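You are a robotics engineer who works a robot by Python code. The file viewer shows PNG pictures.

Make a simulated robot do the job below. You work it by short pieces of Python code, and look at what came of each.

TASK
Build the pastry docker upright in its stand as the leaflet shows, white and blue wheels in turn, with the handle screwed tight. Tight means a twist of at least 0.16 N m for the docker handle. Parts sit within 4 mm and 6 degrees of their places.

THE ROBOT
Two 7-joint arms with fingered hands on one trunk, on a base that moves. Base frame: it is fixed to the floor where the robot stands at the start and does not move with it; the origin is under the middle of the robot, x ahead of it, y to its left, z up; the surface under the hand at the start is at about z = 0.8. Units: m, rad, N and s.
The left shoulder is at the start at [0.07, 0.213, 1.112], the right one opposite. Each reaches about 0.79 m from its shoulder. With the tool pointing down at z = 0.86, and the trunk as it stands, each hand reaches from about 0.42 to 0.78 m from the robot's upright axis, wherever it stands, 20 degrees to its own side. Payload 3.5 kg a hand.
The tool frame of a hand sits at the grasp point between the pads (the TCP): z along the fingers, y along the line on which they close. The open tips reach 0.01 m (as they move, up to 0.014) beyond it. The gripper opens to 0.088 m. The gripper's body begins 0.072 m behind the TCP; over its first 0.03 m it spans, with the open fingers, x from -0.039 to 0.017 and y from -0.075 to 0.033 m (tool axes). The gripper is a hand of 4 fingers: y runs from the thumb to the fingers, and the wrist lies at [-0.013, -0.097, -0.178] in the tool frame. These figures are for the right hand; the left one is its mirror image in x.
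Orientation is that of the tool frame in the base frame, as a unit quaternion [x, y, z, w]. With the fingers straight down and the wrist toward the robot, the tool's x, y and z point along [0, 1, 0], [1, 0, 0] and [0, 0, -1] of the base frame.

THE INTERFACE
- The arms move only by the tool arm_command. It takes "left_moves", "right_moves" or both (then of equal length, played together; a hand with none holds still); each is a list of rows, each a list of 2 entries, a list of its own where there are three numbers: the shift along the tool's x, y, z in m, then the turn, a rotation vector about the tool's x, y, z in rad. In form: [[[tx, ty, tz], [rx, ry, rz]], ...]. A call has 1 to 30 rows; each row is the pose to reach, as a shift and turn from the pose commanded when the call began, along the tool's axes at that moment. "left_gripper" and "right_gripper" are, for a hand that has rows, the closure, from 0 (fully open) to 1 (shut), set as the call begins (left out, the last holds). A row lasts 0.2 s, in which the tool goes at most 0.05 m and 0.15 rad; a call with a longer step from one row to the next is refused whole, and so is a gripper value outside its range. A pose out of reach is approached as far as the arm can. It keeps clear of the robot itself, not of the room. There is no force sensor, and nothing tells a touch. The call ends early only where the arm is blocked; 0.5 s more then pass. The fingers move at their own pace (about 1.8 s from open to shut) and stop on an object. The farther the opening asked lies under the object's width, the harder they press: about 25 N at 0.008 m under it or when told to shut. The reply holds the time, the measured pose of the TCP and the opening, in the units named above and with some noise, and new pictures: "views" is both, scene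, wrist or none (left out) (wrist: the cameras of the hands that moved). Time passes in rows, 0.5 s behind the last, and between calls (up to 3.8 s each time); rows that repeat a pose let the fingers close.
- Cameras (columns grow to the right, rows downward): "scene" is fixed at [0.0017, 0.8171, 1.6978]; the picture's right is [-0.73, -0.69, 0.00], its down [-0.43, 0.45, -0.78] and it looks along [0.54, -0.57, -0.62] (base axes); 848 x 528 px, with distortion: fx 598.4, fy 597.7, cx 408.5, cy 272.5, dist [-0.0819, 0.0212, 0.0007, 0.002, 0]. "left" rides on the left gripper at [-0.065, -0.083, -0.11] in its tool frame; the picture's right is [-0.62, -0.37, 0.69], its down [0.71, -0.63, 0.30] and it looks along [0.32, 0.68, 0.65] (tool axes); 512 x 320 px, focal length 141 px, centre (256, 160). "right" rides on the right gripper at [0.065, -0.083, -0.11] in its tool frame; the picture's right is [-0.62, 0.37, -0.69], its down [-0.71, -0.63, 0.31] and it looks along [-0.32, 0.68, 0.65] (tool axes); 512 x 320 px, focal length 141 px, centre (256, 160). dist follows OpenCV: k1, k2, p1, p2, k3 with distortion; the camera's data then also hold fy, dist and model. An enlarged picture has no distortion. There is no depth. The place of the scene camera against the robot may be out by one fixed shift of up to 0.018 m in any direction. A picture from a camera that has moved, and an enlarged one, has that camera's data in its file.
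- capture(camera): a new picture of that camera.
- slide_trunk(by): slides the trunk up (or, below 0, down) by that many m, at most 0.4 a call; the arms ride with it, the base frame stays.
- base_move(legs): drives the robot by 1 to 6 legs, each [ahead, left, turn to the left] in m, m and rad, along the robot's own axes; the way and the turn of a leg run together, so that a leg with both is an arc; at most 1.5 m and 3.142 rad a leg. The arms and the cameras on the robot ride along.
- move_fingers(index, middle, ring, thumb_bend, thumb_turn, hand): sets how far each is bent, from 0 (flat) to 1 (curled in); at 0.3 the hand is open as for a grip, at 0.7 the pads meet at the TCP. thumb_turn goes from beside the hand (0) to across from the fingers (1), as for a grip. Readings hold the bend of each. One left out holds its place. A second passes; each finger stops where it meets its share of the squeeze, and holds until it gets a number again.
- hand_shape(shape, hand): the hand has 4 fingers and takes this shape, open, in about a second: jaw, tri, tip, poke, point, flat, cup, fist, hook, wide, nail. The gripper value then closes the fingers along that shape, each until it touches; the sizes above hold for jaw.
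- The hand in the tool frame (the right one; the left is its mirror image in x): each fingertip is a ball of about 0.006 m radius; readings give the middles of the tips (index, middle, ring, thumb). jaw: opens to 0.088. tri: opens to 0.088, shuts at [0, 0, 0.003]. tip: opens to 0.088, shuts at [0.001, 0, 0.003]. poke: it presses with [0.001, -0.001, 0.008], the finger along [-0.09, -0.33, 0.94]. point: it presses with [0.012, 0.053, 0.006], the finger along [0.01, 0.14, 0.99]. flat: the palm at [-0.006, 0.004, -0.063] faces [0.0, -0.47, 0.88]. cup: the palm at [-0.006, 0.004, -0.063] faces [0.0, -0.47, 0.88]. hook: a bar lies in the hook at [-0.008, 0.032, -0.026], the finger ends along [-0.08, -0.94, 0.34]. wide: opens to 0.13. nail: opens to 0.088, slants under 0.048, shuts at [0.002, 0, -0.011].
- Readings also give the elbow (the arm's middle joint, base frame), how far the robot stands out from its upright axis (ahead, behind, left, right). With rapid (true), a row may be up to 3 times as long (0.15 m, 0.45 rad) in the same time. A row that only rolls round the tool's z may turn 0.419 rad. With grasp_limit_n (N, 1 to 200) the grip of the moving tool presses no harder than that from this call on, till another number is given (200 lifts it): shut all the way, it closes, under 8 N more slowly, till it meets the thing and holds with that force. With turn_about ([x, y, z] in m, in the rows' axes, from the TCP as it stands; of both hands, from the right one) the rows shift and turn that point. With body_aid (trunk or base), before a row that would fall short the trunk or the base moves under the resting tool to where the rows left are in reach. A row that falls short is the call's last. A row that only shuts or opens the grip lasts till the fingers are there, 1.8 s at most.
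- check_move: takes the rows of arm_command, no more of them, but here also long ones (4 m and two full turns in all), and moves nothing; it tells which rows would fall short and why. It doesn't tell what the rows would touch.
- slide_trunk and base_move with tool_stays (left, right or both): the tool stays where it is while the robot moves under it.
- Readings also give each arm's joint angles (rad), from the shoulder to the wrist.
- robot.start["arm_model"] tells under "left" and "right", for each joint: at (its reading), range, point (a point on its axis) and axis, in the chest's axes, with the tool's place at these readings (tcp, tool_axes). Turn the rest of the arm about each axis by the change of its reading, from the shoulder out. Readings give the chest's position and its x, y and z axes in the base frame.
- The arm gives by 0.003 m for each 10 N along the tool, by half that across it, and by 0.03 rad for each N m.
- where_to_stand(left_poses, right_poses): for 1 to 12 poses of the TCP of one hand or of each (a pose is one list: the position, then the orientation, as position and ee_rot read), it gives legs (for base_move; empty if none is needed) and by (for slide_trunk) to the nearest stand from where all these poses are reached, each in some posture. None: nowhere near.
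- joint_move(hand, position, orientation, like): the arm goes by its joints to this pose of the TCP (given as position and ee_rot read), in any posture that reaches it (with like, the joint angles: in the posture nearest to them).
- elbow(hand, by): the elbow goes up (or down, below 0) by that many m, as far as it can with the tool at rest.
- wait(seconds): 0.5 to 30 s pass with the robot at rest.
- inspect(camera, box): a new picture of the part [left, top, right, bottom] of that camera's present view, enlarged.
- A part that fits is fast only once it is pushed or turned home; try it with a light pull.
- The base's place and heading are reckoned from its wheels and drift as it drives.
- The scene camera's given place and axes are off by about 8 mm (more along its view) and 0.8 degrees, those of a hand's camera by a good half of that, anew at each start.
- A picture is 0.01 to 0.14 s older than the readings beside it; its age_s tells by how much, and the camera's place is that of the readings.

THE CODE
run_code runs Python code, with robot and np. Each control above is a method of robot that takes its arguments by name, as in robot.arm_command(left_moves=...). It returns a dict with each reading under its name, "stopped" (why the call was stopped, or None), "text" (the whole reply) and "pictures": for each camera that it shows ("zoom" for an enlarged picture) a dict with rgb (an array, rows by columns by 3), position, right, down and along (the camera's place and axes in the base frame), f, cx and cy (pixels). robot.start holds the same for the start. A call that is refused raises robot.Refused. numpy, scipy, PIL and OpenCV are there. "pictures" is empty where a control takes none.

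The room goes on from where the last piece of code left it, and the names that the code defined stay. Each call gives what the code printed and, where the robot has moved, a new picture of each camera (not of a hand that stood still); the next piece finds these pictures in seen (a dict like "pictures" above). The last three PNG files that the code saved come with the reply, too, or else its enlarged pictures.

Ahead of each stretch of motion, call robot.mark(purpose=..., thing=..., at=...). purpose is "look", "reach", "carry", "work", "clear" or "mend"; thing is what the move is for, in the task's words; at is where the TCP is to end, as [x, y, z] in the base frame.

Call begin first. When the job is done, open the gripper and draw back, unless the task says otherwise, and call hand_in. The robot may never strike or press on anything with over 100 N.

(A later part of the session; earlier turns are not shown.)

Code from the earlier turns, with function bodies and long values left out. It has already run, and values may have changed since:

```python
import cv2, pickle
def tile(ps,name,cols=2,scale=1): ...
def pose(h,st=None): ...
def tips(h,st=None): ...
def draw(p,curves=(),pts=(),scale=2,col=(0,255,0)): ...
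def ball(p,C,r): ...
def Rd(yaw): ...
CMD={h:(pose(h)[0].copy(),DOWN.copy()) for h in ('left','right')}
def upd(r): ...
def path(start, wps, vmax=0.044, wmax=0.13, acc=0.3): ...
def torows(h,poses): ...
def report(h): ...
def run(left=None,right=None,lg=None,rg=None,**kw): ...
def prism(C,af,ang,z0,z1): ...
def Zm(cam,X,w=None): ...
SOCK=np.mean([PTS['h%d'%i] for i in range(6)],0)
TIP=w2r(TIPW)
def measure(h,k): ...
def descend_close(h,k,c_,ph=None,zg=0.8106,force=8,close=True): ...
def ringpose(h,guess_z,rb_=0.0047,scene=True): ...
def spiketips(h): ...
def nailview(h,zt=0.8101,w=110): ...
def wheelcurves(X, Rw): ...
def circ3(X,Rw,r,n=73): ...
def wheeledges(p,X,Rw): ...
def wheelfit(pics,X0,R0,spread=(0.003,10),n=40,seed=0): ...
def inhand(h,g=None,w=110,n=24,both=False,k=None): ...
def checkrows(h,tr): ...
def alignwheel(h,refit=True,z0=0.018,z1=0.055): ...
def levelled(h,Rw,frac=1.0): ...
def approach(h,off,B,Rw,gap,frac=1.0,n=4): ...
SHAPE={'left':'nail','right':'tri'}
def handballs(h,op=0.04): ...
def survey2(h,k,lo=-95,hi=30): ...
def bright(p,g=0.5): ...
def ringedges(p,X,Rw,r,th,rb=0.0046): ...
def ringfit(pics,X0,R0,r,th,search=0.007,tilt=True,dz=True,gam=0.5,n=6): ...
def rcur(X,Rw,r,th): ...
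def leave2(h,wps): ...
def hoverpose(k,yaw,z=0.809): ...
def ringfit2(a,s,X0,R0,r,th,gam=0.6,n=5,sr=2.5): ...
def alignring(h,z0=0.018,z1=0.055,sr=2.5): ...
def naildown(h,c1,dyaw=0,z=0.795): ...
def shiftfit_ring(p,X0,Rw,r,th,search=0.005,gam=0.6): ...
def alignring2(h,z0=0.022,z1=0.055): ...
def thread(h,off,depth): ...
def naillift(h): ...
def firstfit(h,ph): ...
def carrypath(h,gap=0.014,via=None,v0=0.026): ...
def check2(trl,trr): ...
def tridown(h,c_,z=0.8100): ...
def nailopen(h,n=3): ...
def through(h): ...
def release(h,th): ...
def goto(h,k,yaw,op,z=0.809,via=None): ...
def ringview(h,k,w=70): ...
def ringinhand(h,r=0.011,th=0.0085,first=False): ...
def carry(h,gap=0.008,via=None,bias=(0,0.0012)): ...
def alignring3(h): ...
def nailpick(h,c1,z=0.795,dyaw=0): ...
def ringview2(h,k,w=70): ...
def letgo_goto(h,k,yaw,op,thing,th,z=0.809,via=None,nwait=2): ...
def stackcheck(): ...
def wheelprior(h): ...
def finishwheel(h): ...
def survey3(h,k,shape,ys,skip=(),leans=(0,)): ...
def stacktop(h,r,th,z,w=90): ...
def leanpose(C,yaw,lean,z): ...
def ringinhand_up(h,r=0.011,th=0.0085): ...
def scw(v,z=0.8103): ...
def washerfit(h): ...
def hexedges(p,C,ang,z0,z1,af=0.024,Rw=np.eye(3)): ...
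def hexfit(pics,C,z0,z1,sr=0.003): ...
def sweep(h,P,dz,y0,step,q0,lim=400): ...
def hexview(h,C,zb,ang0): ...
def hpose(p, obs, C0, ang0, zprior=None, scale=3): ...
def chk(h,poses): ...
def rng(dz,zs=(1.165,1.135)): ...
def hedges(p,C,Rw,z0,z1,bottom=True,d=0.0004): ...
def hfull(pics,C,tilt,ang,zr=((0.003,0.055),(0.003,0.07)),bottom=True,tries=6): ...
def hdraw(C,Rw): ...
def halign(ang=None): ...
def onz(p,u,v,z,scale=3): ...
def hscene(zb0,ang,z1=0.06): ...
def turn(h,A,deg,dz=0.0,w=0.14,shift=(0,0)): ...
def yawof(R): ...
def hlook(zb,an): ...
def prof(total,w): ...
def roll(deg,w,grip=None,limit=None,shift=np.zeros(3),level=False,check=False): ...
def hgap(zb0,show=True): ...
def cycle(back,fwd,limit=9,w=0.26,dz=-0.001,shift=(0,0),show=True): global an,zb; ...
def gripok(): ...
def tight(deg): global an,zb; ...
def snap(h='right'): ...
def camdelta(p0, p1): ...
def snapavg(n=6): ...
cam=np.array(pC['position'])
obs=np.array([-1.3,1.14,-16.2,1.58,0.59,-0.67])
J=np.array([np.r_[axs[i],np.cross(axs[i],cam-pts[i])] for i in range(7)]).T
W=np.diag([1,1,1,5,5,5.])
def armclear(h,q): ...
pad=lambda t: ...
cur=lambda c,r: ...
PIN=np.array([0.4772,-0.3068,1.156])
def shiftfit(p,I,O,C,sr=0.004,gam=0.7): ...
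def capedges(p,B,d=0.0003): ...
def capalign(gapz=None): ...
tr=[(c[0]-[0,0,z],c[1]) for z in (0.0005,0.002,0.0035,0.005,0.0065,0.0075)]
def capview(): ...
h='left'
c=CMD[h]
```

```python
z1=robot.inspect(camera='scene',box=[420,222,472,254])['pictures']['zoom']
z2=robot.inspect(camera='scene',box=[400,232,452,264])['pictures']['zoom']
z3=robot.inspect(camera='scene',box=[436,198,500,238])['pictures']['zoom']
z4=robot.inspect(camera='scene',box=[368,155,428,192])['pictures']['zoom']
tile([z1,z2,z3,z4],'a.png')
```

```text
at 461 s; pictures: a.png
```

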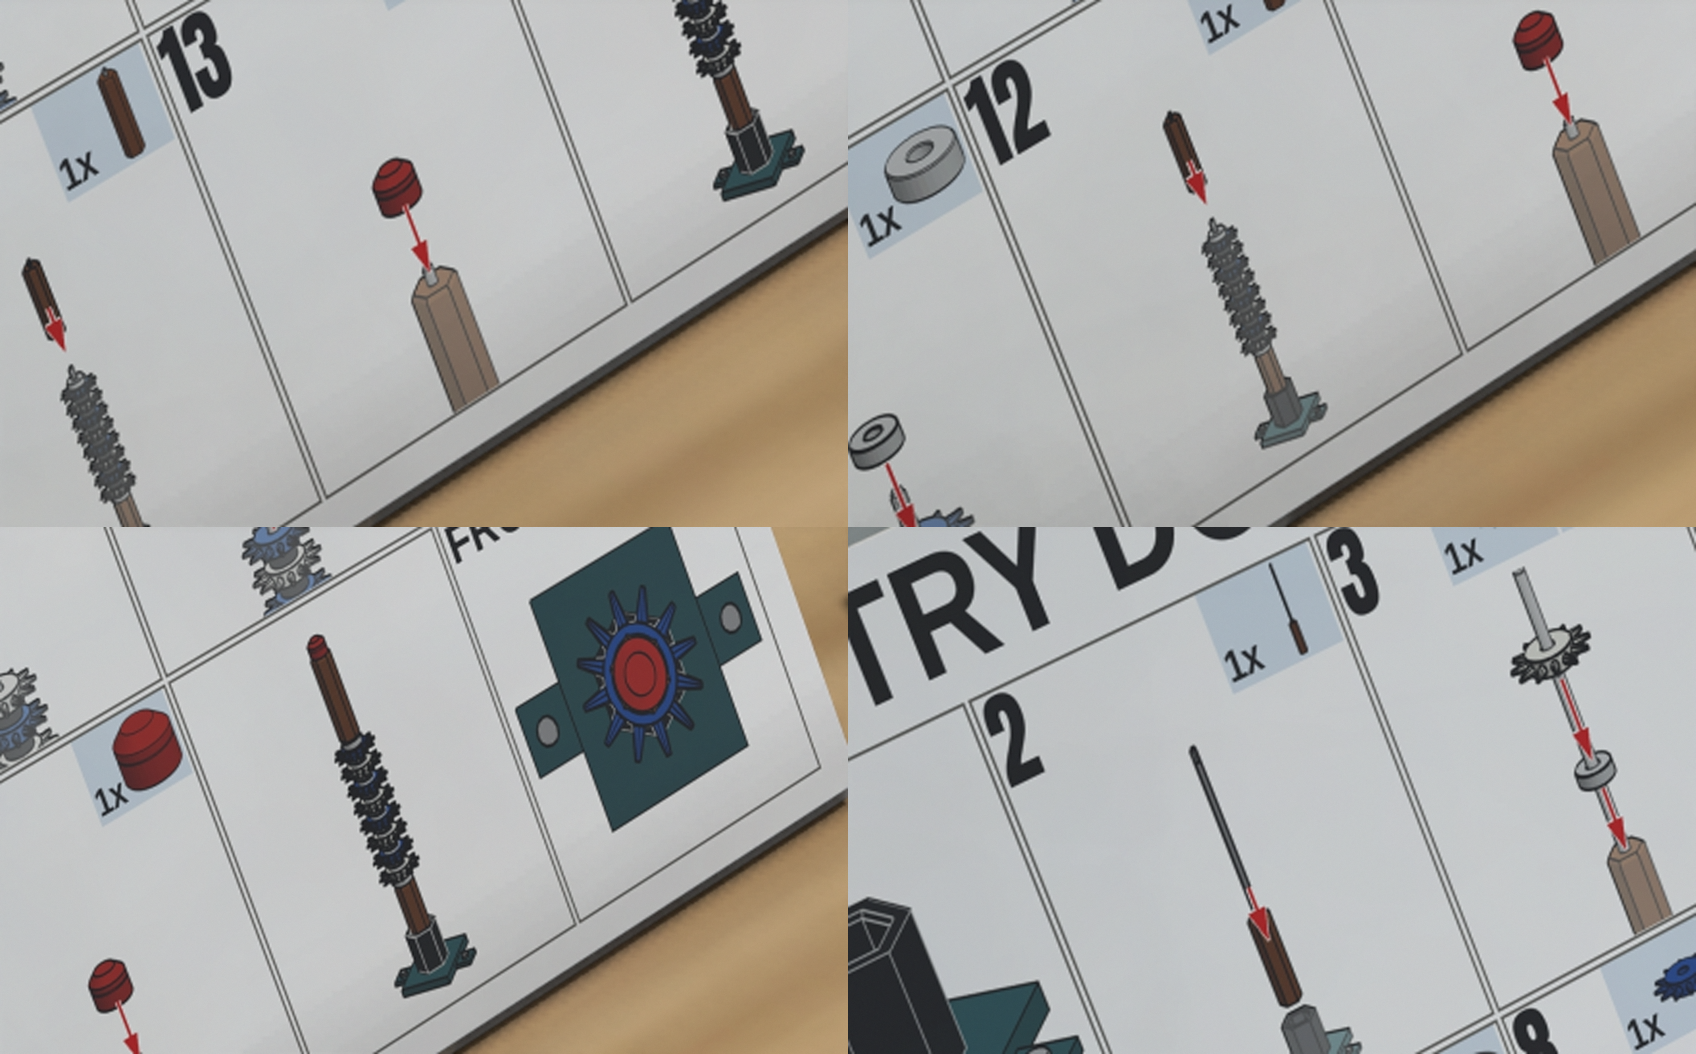

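```python
h='left'; c=CMD[h]
robot.mark(purpose='mend',thing='red cap',at=[float(PIN[0]),float(PIN[1]),1.16])
r=run(left=[(c[0]+[0,0,0.0005],c[1]),(c[0]+[0,0,0.0012],c[1]),(c[0]+[0,0,0.0014],c[1])],lg=0.66,grasp_limit_n=200)
r=run(left=[CMD[h]]*4,lg=1.0,grasp_limit_n=24)
v2=capview()
```

```text
left t 463.2 pos [ 0.4752 -0.3051  1.1605] err mm [-0.8  0.9 -0.6] rot mrad [-0.1  4.5 -5.8] w 0.0292 chest z 1.2558
  q [2.147, -0.15, 1.504, 1.552, 1.154, 0.024, -0.372] tips [[-0.0072, 0.0201, 0.003], [0.0066, 0.0216, 0.0037], [0.0215, -0.0069, -0.0473], [0.0005, -0.0215, 0.0029]]
left t 464.9 pos [ 0.4751 -0.3052  1.1604] err mm [-0.9  0.8 -0.7] rot mrad [-0.1  4.5 -5.8] w 0.0151 chest z 1.2558
  q [2.147, -0.15, 1.504, 1.553, 1.154, 0.024, -0.372] tips [[-0.007, 0.0144, 0.0037], [0.0079, 0.014, 0.0043], [0.0207, -0.0064, -0.051], [-0.0006, -0.0136, 0.0022]]
at 465 s; pictures: scene, a.png
```

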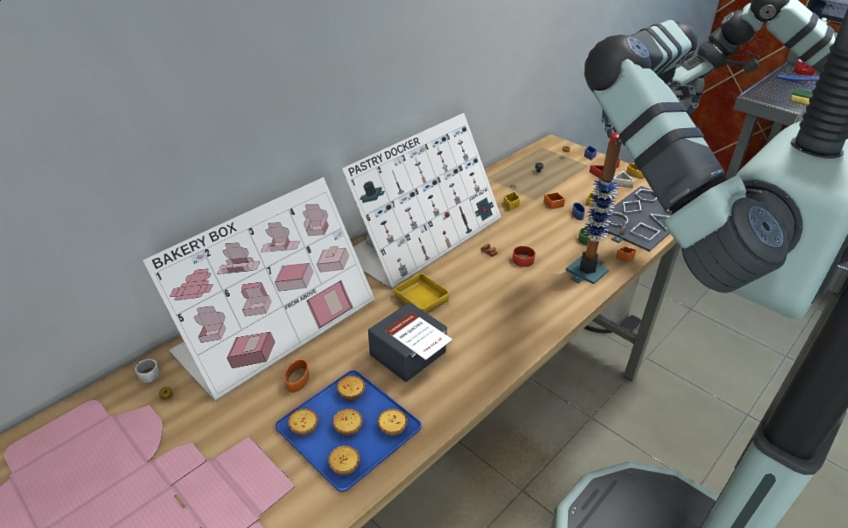

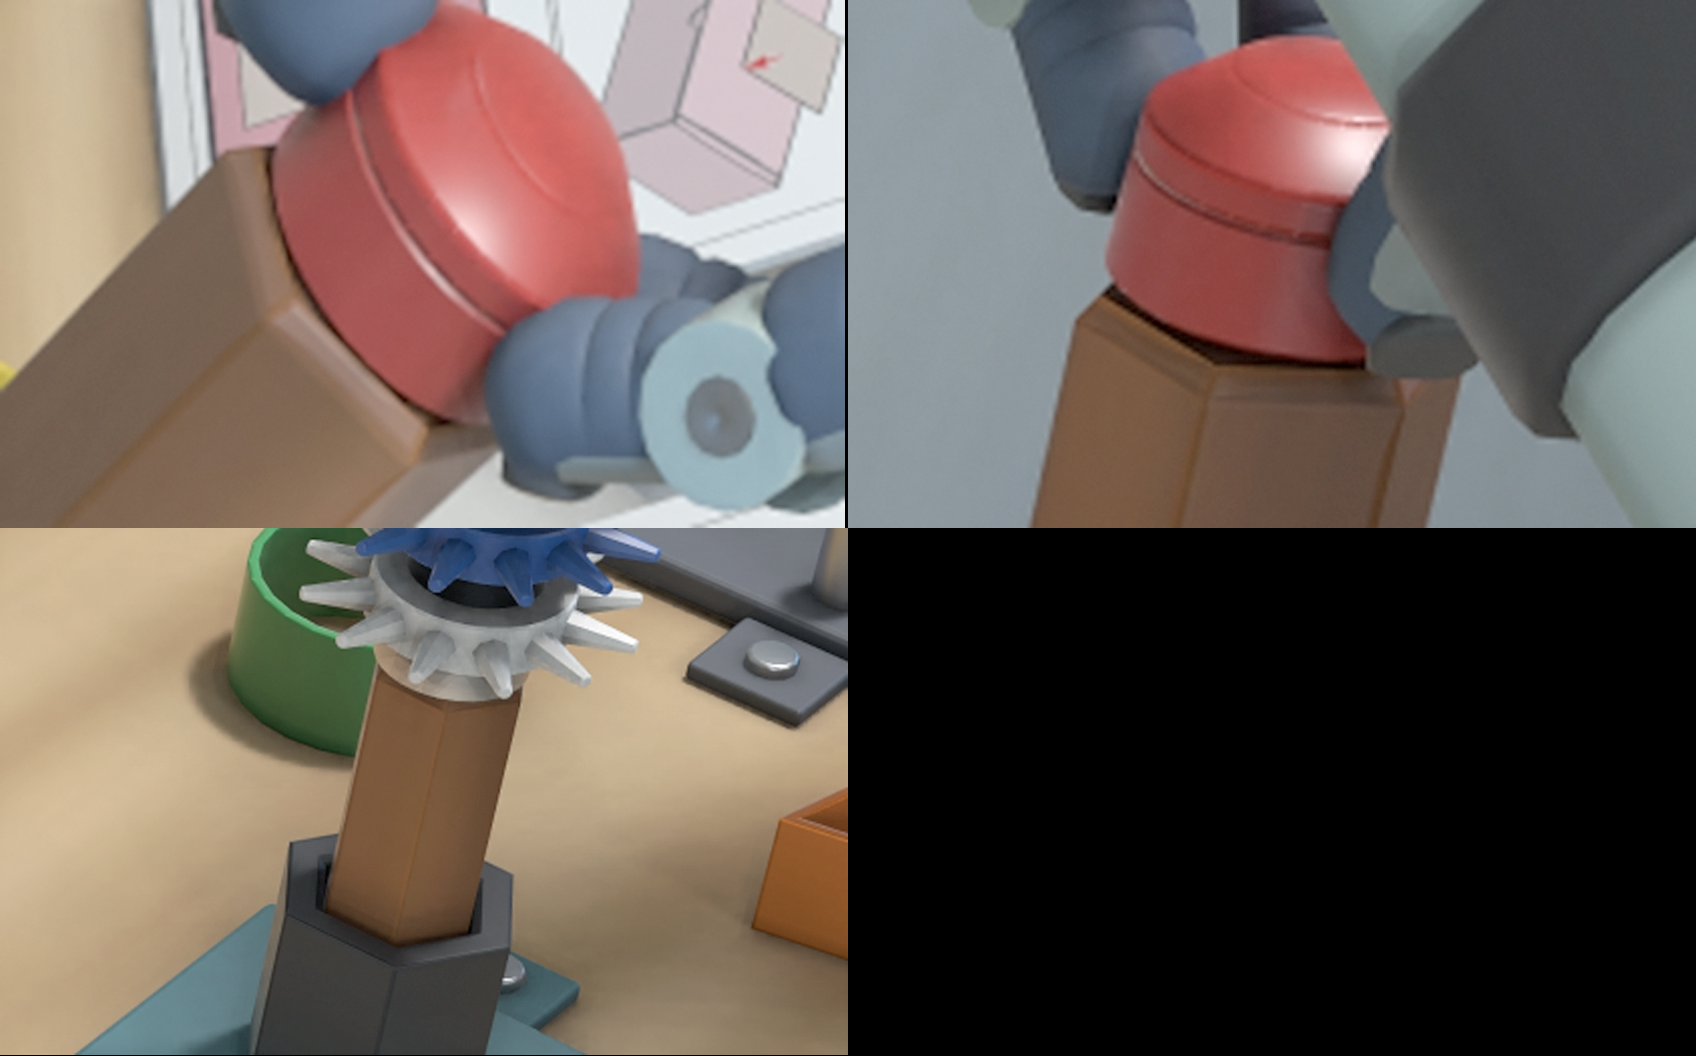

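```python
h='left'; c=CMD[h]; cTop=c
r=run(left=[(c[0]-[0,0,z],c[1]) for z in (0.002,0.0045,0.007,0.009,0.0105)])
v3=capview()
```

```text
left t 466.2 pos [ 0.4759 -0.3061  1.1575] err mm [-0.1 -0.1  6.9] rot mrad [-4.4 -4.5 -4. ] w 0.0147 chest z 1.256
  q [2.14, -0.152, 1.494, 1.56, 1.143, 0.044, -0.365] tips [[-0.0066, 0.012, 0.0023], [0.0072, 0.0133, 0.0031], [0.021, -0.0038, -0.0542], [-0.0012, -0.014, 0.0014]]
at 466 s; pictures: scene, left, a.png
```

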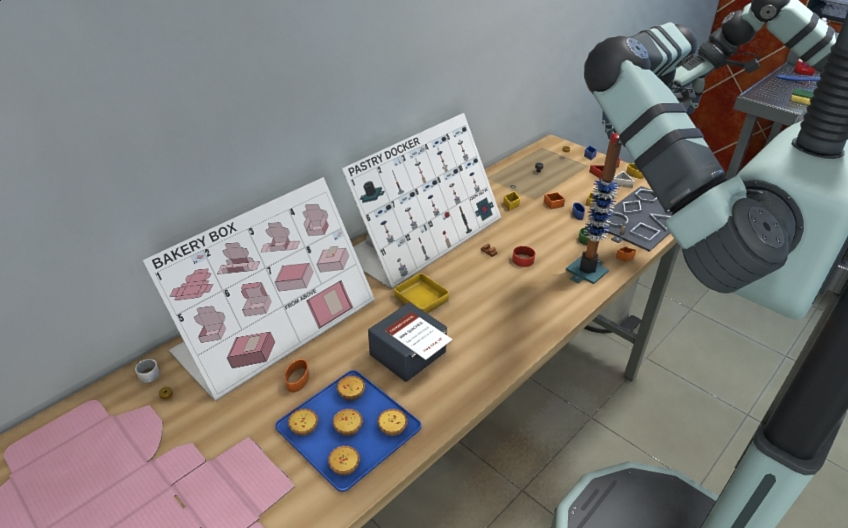

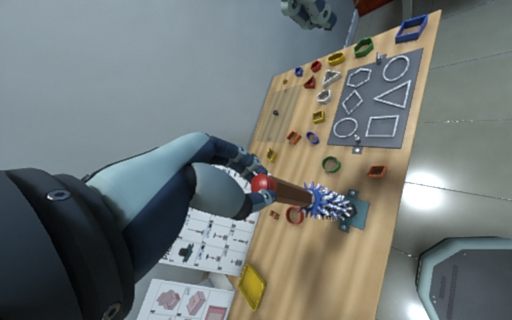

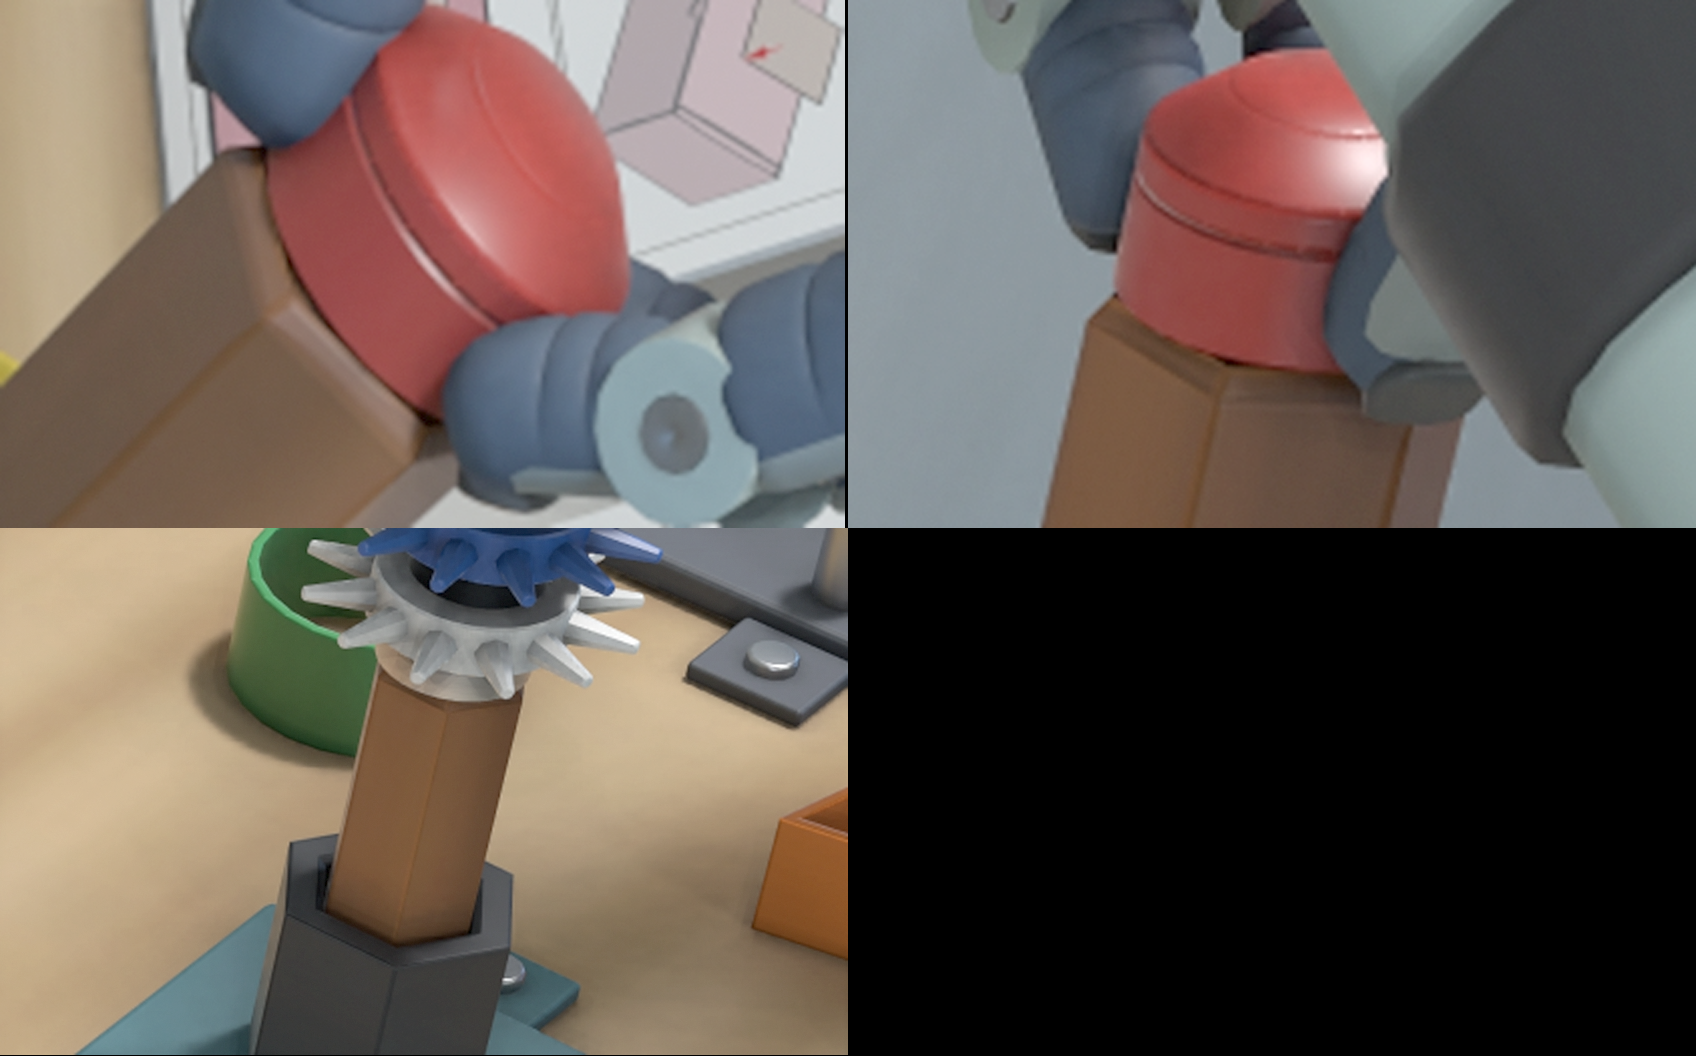

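```python
h='left'; c=CMD[h]
r=run(left=[(c[0]+[0,0,z],c[1]) for z in (0.001,0.002,0.0035,0.005,0.006)],lg=1.0,grasp_limit_n=2)
c=CMD[h]
r=run(left=[(c[0]+[0,0,z],c[1]) for z in (0.0012,0.0028,0.0042)])
v4=capview()
```

```text
left t 467.6 pos [ 0.475  -0.3052  1.1573] err mm [-1.   0.8  0.7] rot mrad [-0.9  1.8 -4. ] w 0.0159 chest z 1.256
  q [2.145, -0.15, 1.496, 1.557, 1.147, 0.03, -0.368] tips [[-0.0079, 0.0138, 0.0021], [0.0079, 0.0138, 0.0032], [0.021, -0.0044, -0.0524], [0.0001, -0.0155, 0.0037]]
left t 468.6 pos [ 0.4752 -0.3051  1.1614] err mm [-0.8  0.9  0.6] rot mrad [-0.1  4.5 -4. ] w 0.0163 chest z 1.256
  q [2.152, -0.15, 1.501, 1.555, 1.15, 0.021, -0.368] tips [[-0.007, 0.0143, 0.0039], [0.008, 0.0147, 0.004], [0.0212, -0.0061, -0.0497], [0.0001, -0.0155, 0.0037]]
at 469 s; pictures: scene, left, a.png
```

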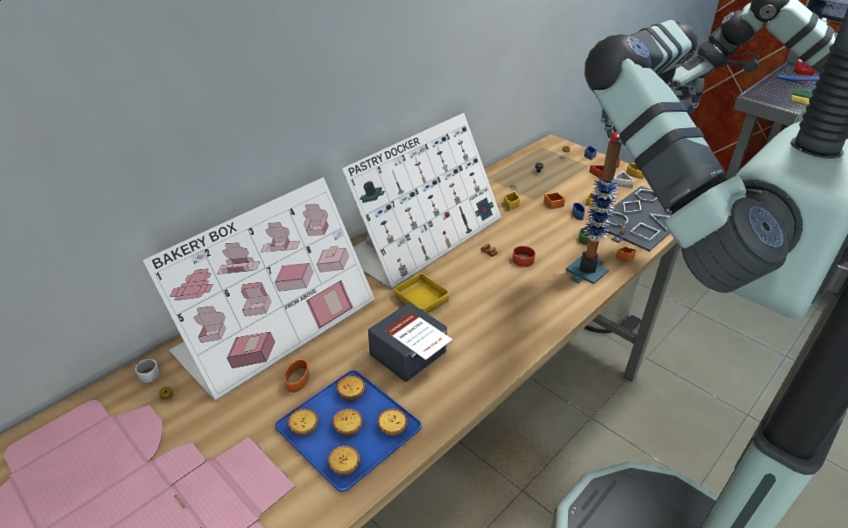

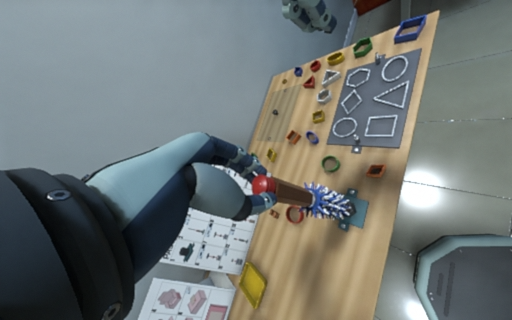

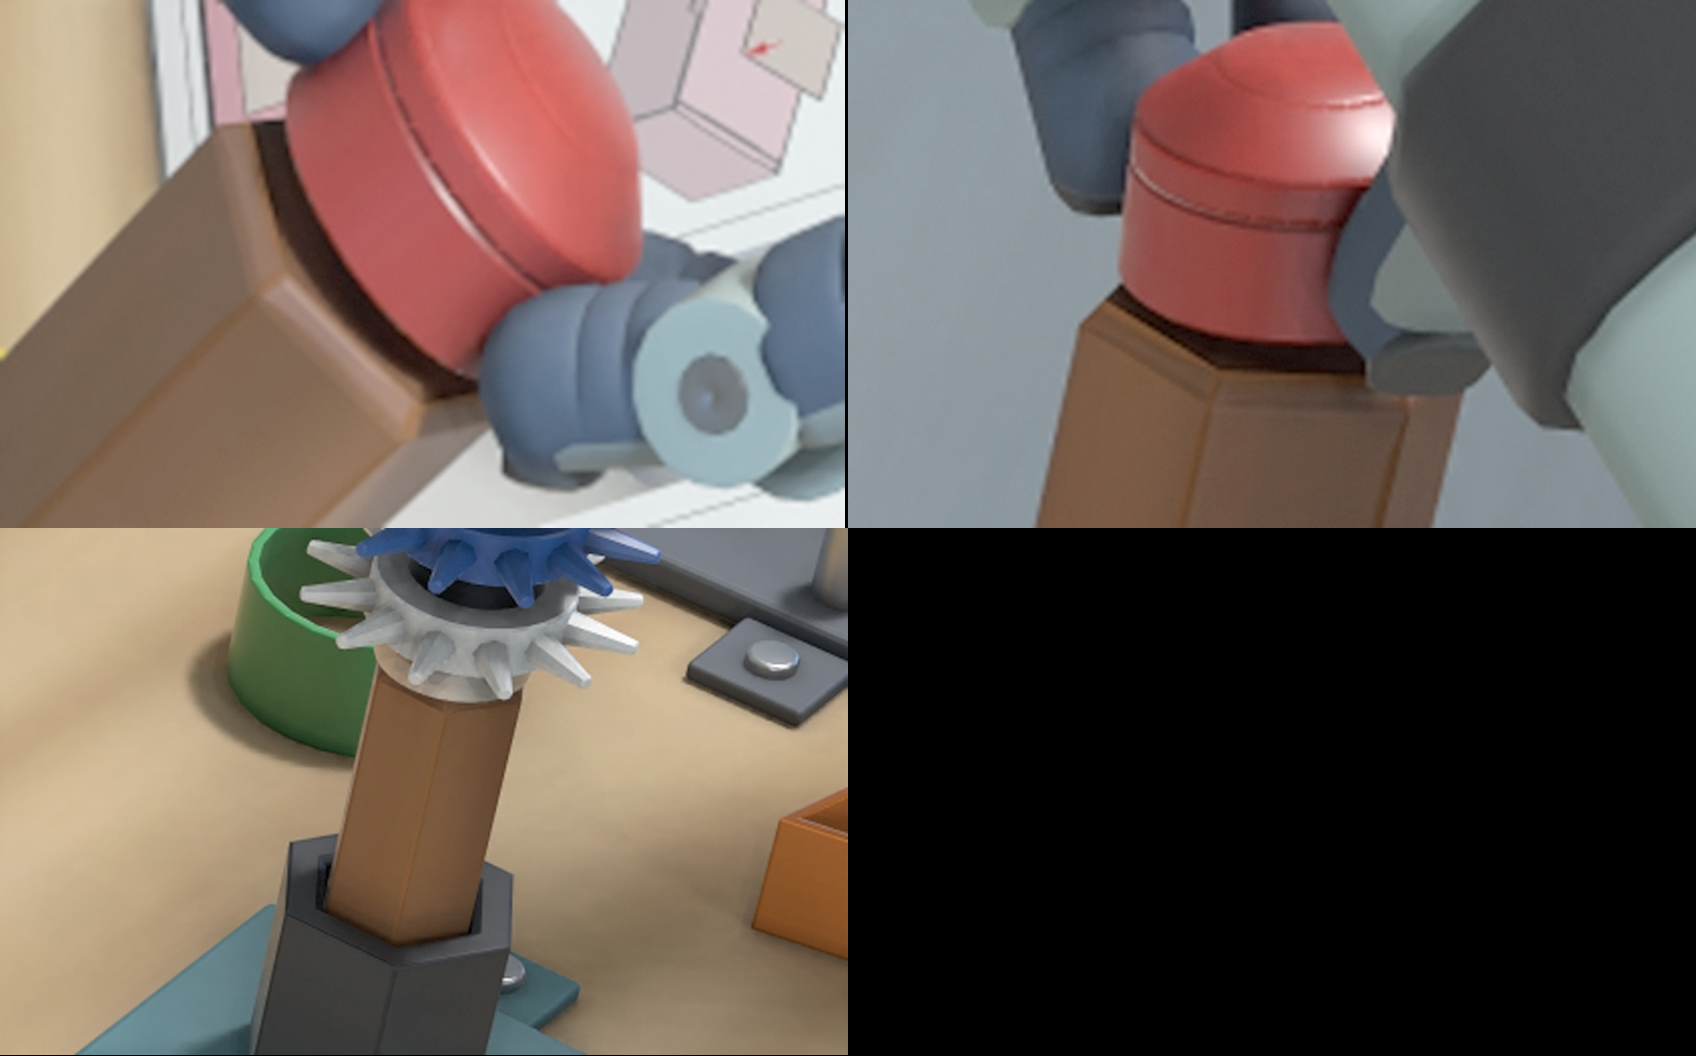

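```python
h='left'; c=CMD[h]
robot.mark(purpose='carry',thing='red cap',at=[float(PIN[0]),float(PIN[1]),1.157])
r=run(left=[(c[0]-[0,0,z],c[1]) for z in (0.002,0.004,0.005)])
robot.mark(purpose='clear',thing='red cap',at=[float(PIN[0]),float(PIN[1]),1.19])
c=CMD[h]
r=run(left=[c]+path(c,[dict(p=c[0]+[0,0,0.028],v=0.016)]),lg=0.55,grasp_limit_n=200)
v5=capview()
```

```text
left t 469.4 pos [ 0.4748 -0.3052  1.1584] err mm [-1.2  0.8  2.6] rot mrad [-1.8  3.5 -4. ] w 0.0165 chest z 1.2561
  q [2.145, -0.148, 1.494, 1.564, 1.145, 0.031, -0.365] tips [[-0.007, 0.0143, 0.0039], [0.008, 0.0147, 0.004], [0.0212, -0.0061, -0.0497], [0.0001, -0.0155, 0.0037]]
left t 471.9 pos [ 0.4762 -0.3057  1.1836] err mm [ 0.2  0.3 -0.2] rot mrad [-1.8  3.5 -4. ] w 0.0386 chest z 1.256
  q [2.197, -0.148, 1.522, 1.518, 1.164, -0.037, -0.389] tips [[-0.0079, 0.0256, 0.0043], [0.0068, 0.0268, 0.0028], [0.0212, -0.0056, -0.0463], [0.0015, -0.0274, 0.0032]]
at 472 s; pictures: scene, left, a.png
```

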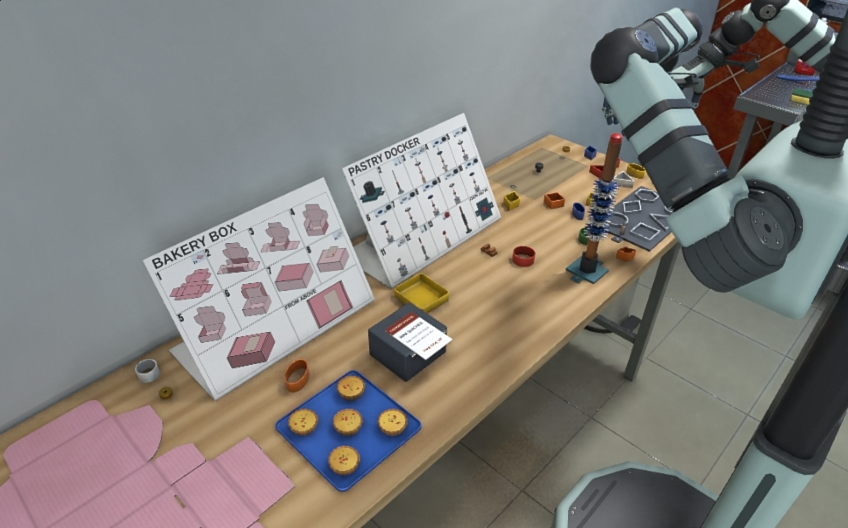

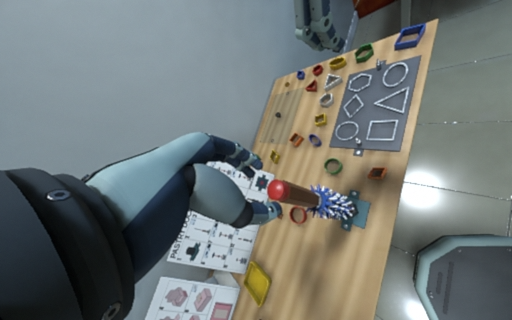

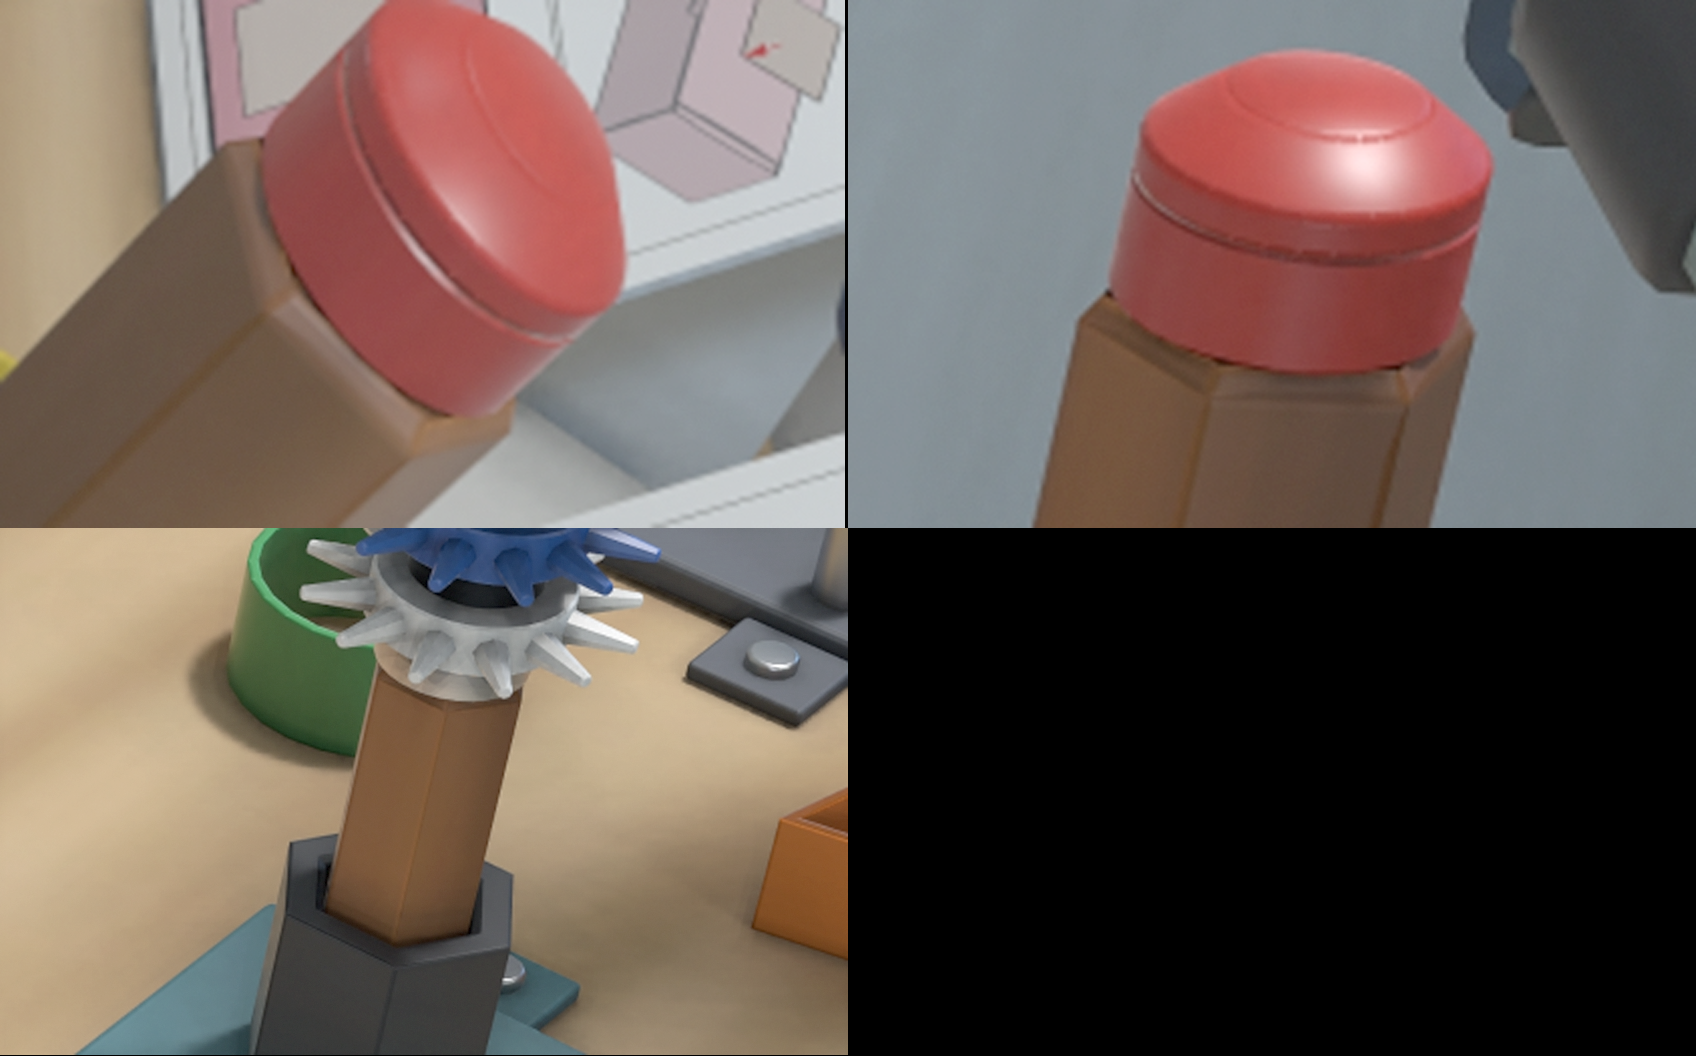

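```python
enc=np.array([-2,-2,0,0,0,-2,2.]); o2=obs-J@(enc*[1,1,1,1,0,0,0])
d,_,_,_=np.linalg.lstsq(W@J[:,4:],W@o2,rcond=None); print('wrist joints only',np.round(d,1),'resid',np.round(J[:,4:]@d-o2,2))
# a free turn about an unknown upright axis
w=o2[:3]; t_=o2[3:]; Pg=np.array([0.4783,-0.3071,1.1317]); tcp=t_-np.cross(w,cam-Pg); print('turn',np.round(w,1),'TCP shift mm',np.round(tcp,2))
```

```text
wrist joints only [ 6.2 -1.6 14.8] resid [ 2.94 -0.04  1.4  -0.31 -1.12  0.25]
turn [  0.6  -0.9 -16.8] TCP shift mm [ 0.39 -0.62  0.16]
at 472 s; pictures: none, as the robot has not moved
```

```python
h='left'; c=CMD[h]; AXL=np.array([0.4748,-0.3065]); YT=-47
P,R=pose(h); G=np.array([*(AXL+np.array([0.001,-0.0008])+(Rd(YT)@[0.001,0,0])[:2]),1.1435])
tr=path(c,[dict(p=G+[0,0,0.022],R=Rd(YT),v=0.012,r=0.004),dict(p=G,v=0.008)])
t=robot.check_move(left_moves=torows(h,tr+[(G,Rd(YT-x)) for x in (15,30,45)]))['text']; print(t[:200])
robot.mark(purpose='reach',thing='docker handle',at=G.tolist())
upd(robot.hand_shape(shape='tip',hand='left')); SHAPE[h]='tip'; report(h)
b=Zm('right',PIN+[0,0,0.035],90); a=Zm('left',P+R@[0,0,-0.005],200)
tile([draw(bright(b,0.7),[ball(b,t_,0.006) for t_ in tips(h)],[],1.65),draw(bright(a,0.7),[ball(a,t_,0.006) for t_ in tips(h)],[],1.65)],'a.png')
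```

```text
every row is in reach
left fingertips at the last pose, as now bent (base frame): [[0.467, -0.332, 1.14], [0.481, -0.332, 1.141], [0.496, -0.301, 1.191], [0.477, -0.279, 1.141]]
left t 472.8 pos [ 0.4761 -0.3056  1.1841] err mm [0.1 0.4 0.3] rot mrad [-1.8  3.5 -4. ] w 0.0801 chest z 1.256
  q [2.197, -0.148, 1.522, 1.518, 1.166, -0.037, -0.389] tips [[0.0001, 0.0467, 0.0023], [0.0076, -0.0032, -0.0373], [0.0212, -0.0056, -0.0463], [0.0004, -0.0487, 0.0016]]
at 474 s; pictures: scene, left, a.png
```

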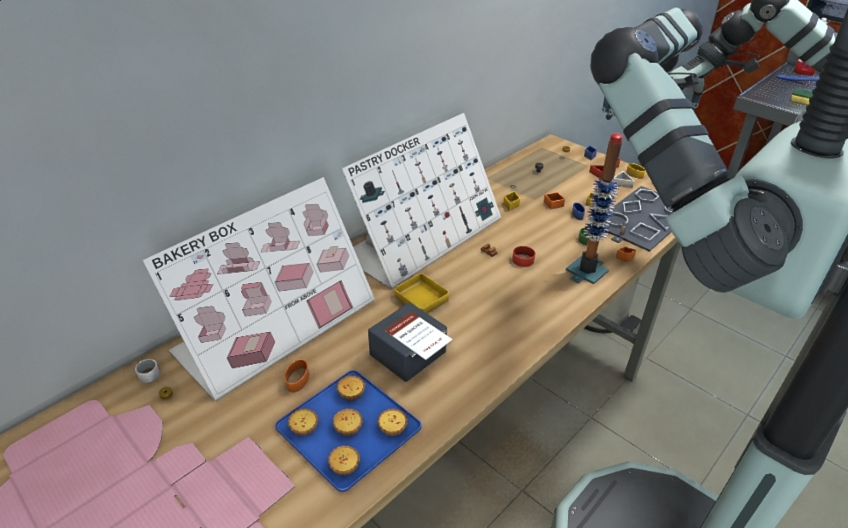

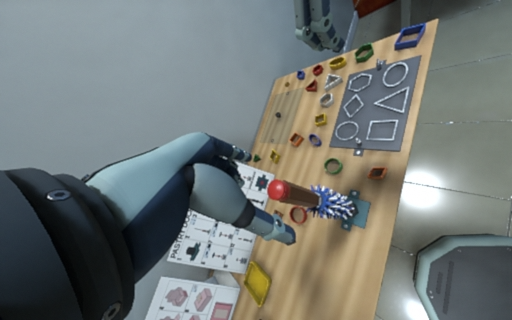

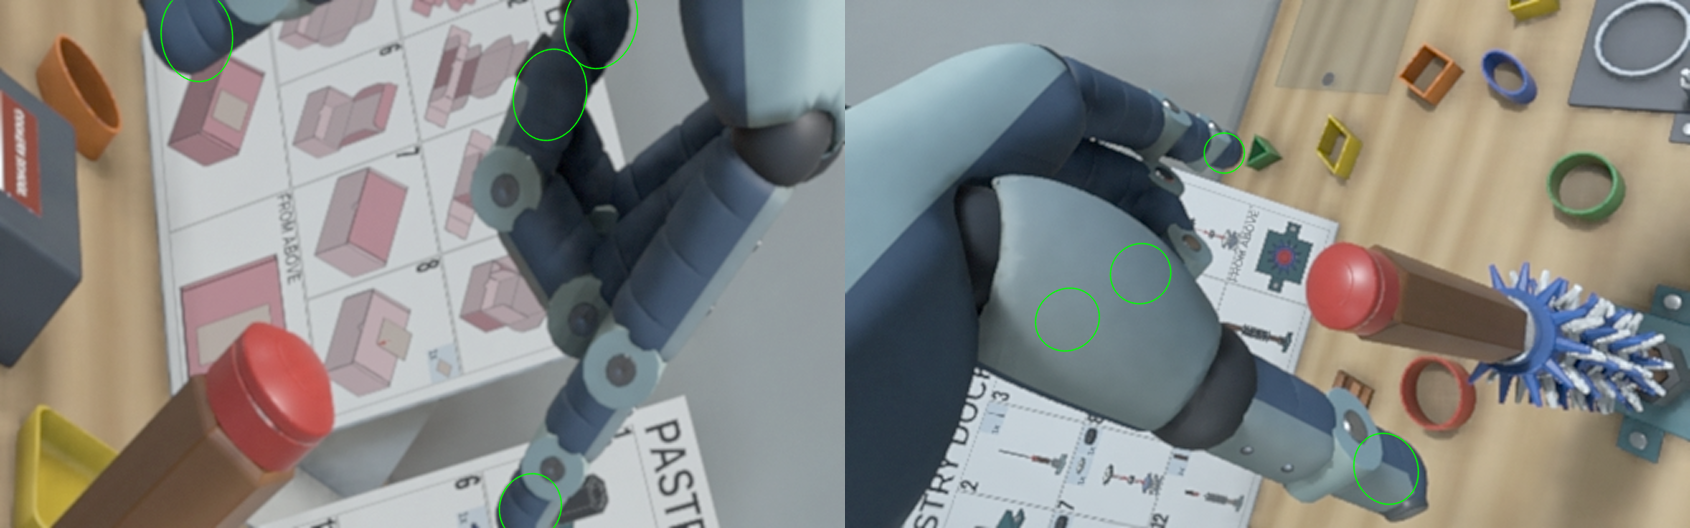

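```python
def ray(p,u,v,scale):
    u=(u+0.5)/scale-0.5; v=(v+0.5)/scale-0.5
    d=np.array(p['along'])+np.array(p['right'])*(u-p['cx'])/p['f']+np.array(p['down'])*(v-p['cy'])/p['f']; return np.array(p['position']),d/np.linalg.norm(d)
def tri2(r1,r2):
    A_=sum(np.eye(3)-np.outer(d,d) for o,d in(r1,r2)); b_=sum((np.eye(3)-np.outer(d,d))@o for o,d in(r1,r2)); X=np.linalg.solve(A_,b_)
    return X,[round(float(np.linalg.norm(np.cross(X-o,d)))*1e3,1) for o,d in(r1,r2)]
P,R=pose('left')
X,e=tri2(ray(b,505,188,1.65),ray(a,345,243,1.65)); print('knuckle in tool',np.round(R.T@(X-P)*1e3,1),e)
X2,e=tri2(ray(b,296,384,1.65),ray(a,492,283,1.65)); print('cap top in tool',np.round(R.T@(X2-P)*1e3,1),e,X2)
```

```text
knuckle in tool [  1.5   2.5 -26. ] [0.6, 0.6]
cap top in tool [ 0.4  1.2 25. ] [0.5, 0.5] [ 0.4773 -0.306   1.1591]
at 474 s; pictures: none, as the robot has not moved
```

```python
h='left'; c=CMD[h]; P,R=pose(h)
G=np.array([0.4765,-0.3066,1.1458])
tr=path(c,[dict(p=G+[0,0,0.016],R=Rd(YT),v=0.008,r=0.004),dict(p=G,v=0.006)])
r=run(left=tr,lg=0.55,grasp_limit_n=200)
P,R=pose(h)
b=Zm('right',PIN+[0,0,0.003],50); a=Zm('left',P+R@[0,0,0.005],110); s=Zm('scene',PIN+[0,0,-0.01],60)
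pr=prism(PIN,0.024,39.8,1.11,1.147)
tile([draw(bright(b,0.7),[ball(b,t_,0.006) for t_ in tips(h)[[0,3]]],[],1.65),draw(bright(a,0.7),[ball(a,t_,0.006) for t_ in tips(h)[[0,3]]]+prism(P,0.024,39.8,1.11,1.1485),[],1.65),draw(bright(s,0.7),pr+[ball(s,t_,0.006) for t_ in tips(h)[[0,3]]],[],1)],'a.png')
```

```text
left t 478.3 pos [ 0.4751 -0.3051  1.1468] err mm [-1.4  1.5  1. ] rot mrad [ 2.6 -1.1 -1.4] w 0.0376 chest z 1.2573
  q [2.086, -0.082, 1.484, 1.593, 1.031, 0.017, -0.59] tips [[0.0, 0.0263, 0.0036], [0.0079, -0.0031, -0.0388], [0.021, -0.006, -0.0459], [-0.0005, -0.0261, 0.002]]
at 478 s; pictures: scene, left, a.png
```

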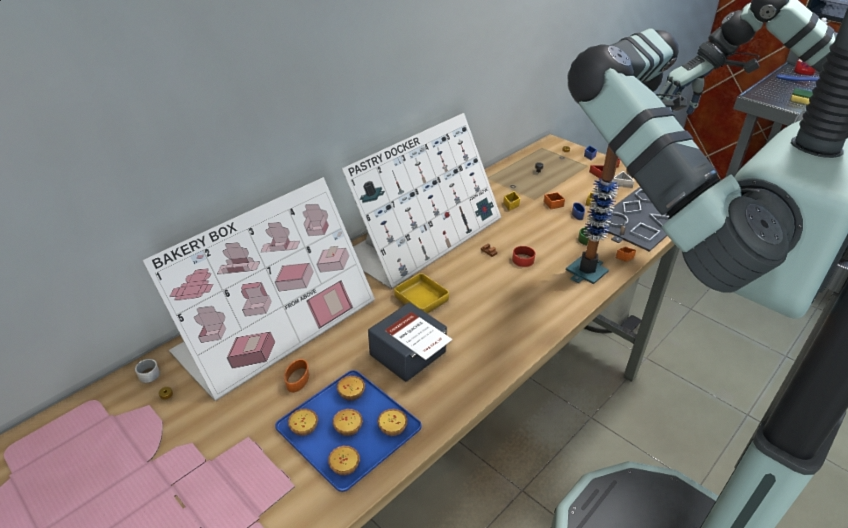

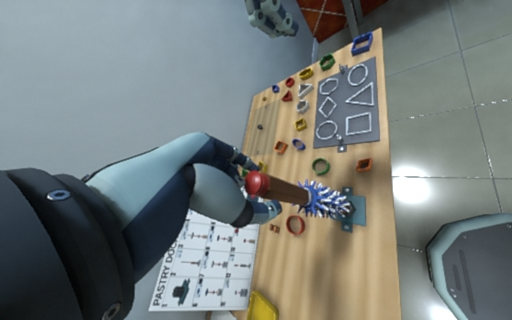

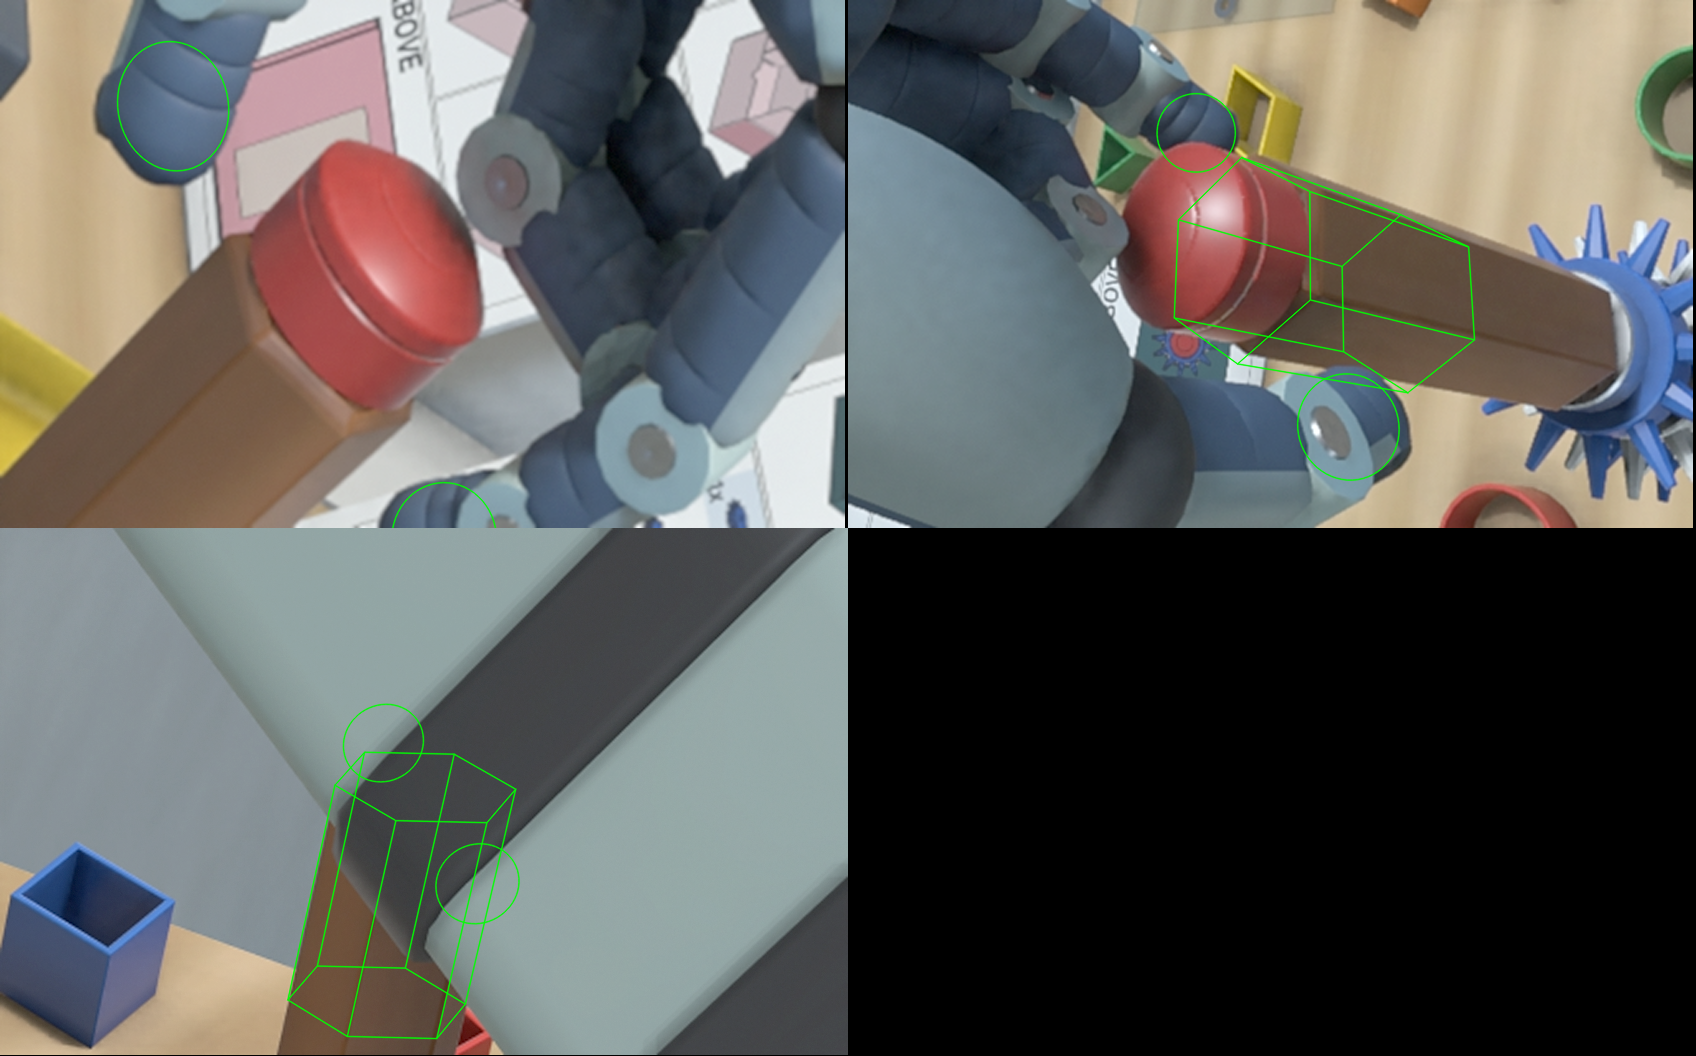

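```python
h='left'; c=CMD[h]
robot.mark(purpose='work',thing='docker handle',at=[float(PIN[0]),float(PIN[1]),1.145])
g=(c[0]+[-0.0003,-0.0009,-0.0012],c[1])
r=run(left=[g]*6,lg=1.0,grasp_limit_n=20)
def lview():
    P,R=pose('left'); b=Zm('right',PIN+[0,0,-0.005],50); a=Zm('left',P+R@[0,0,0.005],110)
    s=Zm('scene',TIP+[0,0,-0.004],52)
    s_,C_,Rw_,an_=None,None,None,None
    bb=Zm('right',TIP+[0,0,0.03],60); ang,sh_,sc_=hexfit([bb,s],np.array([TIP[0],TIP[1],1.058]),0.004,0.032,sr=0.004); print('hex',round(ang,1),np.round(sh_,1),'yaw',round(yawof(R),1),'flat rel',round((ang+30-yawof(R)+30)%60-30,1))
    tile([draw(bright(b,0.7),[],[],1.65),draw(bright(a,0.7),[ball(a,t_,0.006) for t_ in tips('left')[[0,3]]],[],1.65),draw(bright(s,0.7),[],[],1)],'a.png'); return s
sA=lview()
```

```text
left t 480.0 pos [ 0.4759 -0.306   1.1453] err mm [-0.3  1.5  0.7] rot mrad [ 2.6 -1.1 -1.4] w 0.016 chest z 1.2573
  q [2.082, -0.087, 1.48, 1.592, 1.028, 0.021, -0.59] tips [[0.0004, 0.0135, 0.0031], [0.0077, -0.0035, -0.0445], [0.0212, -0.0054, -0.0505], [-0.0004, -0.0169, 0.0024]]
hex 40.2 [ 4.3 -0.7] yaw -47.1 flat rel -2.7
at 480 s; pictures: scene, left, a.png
```

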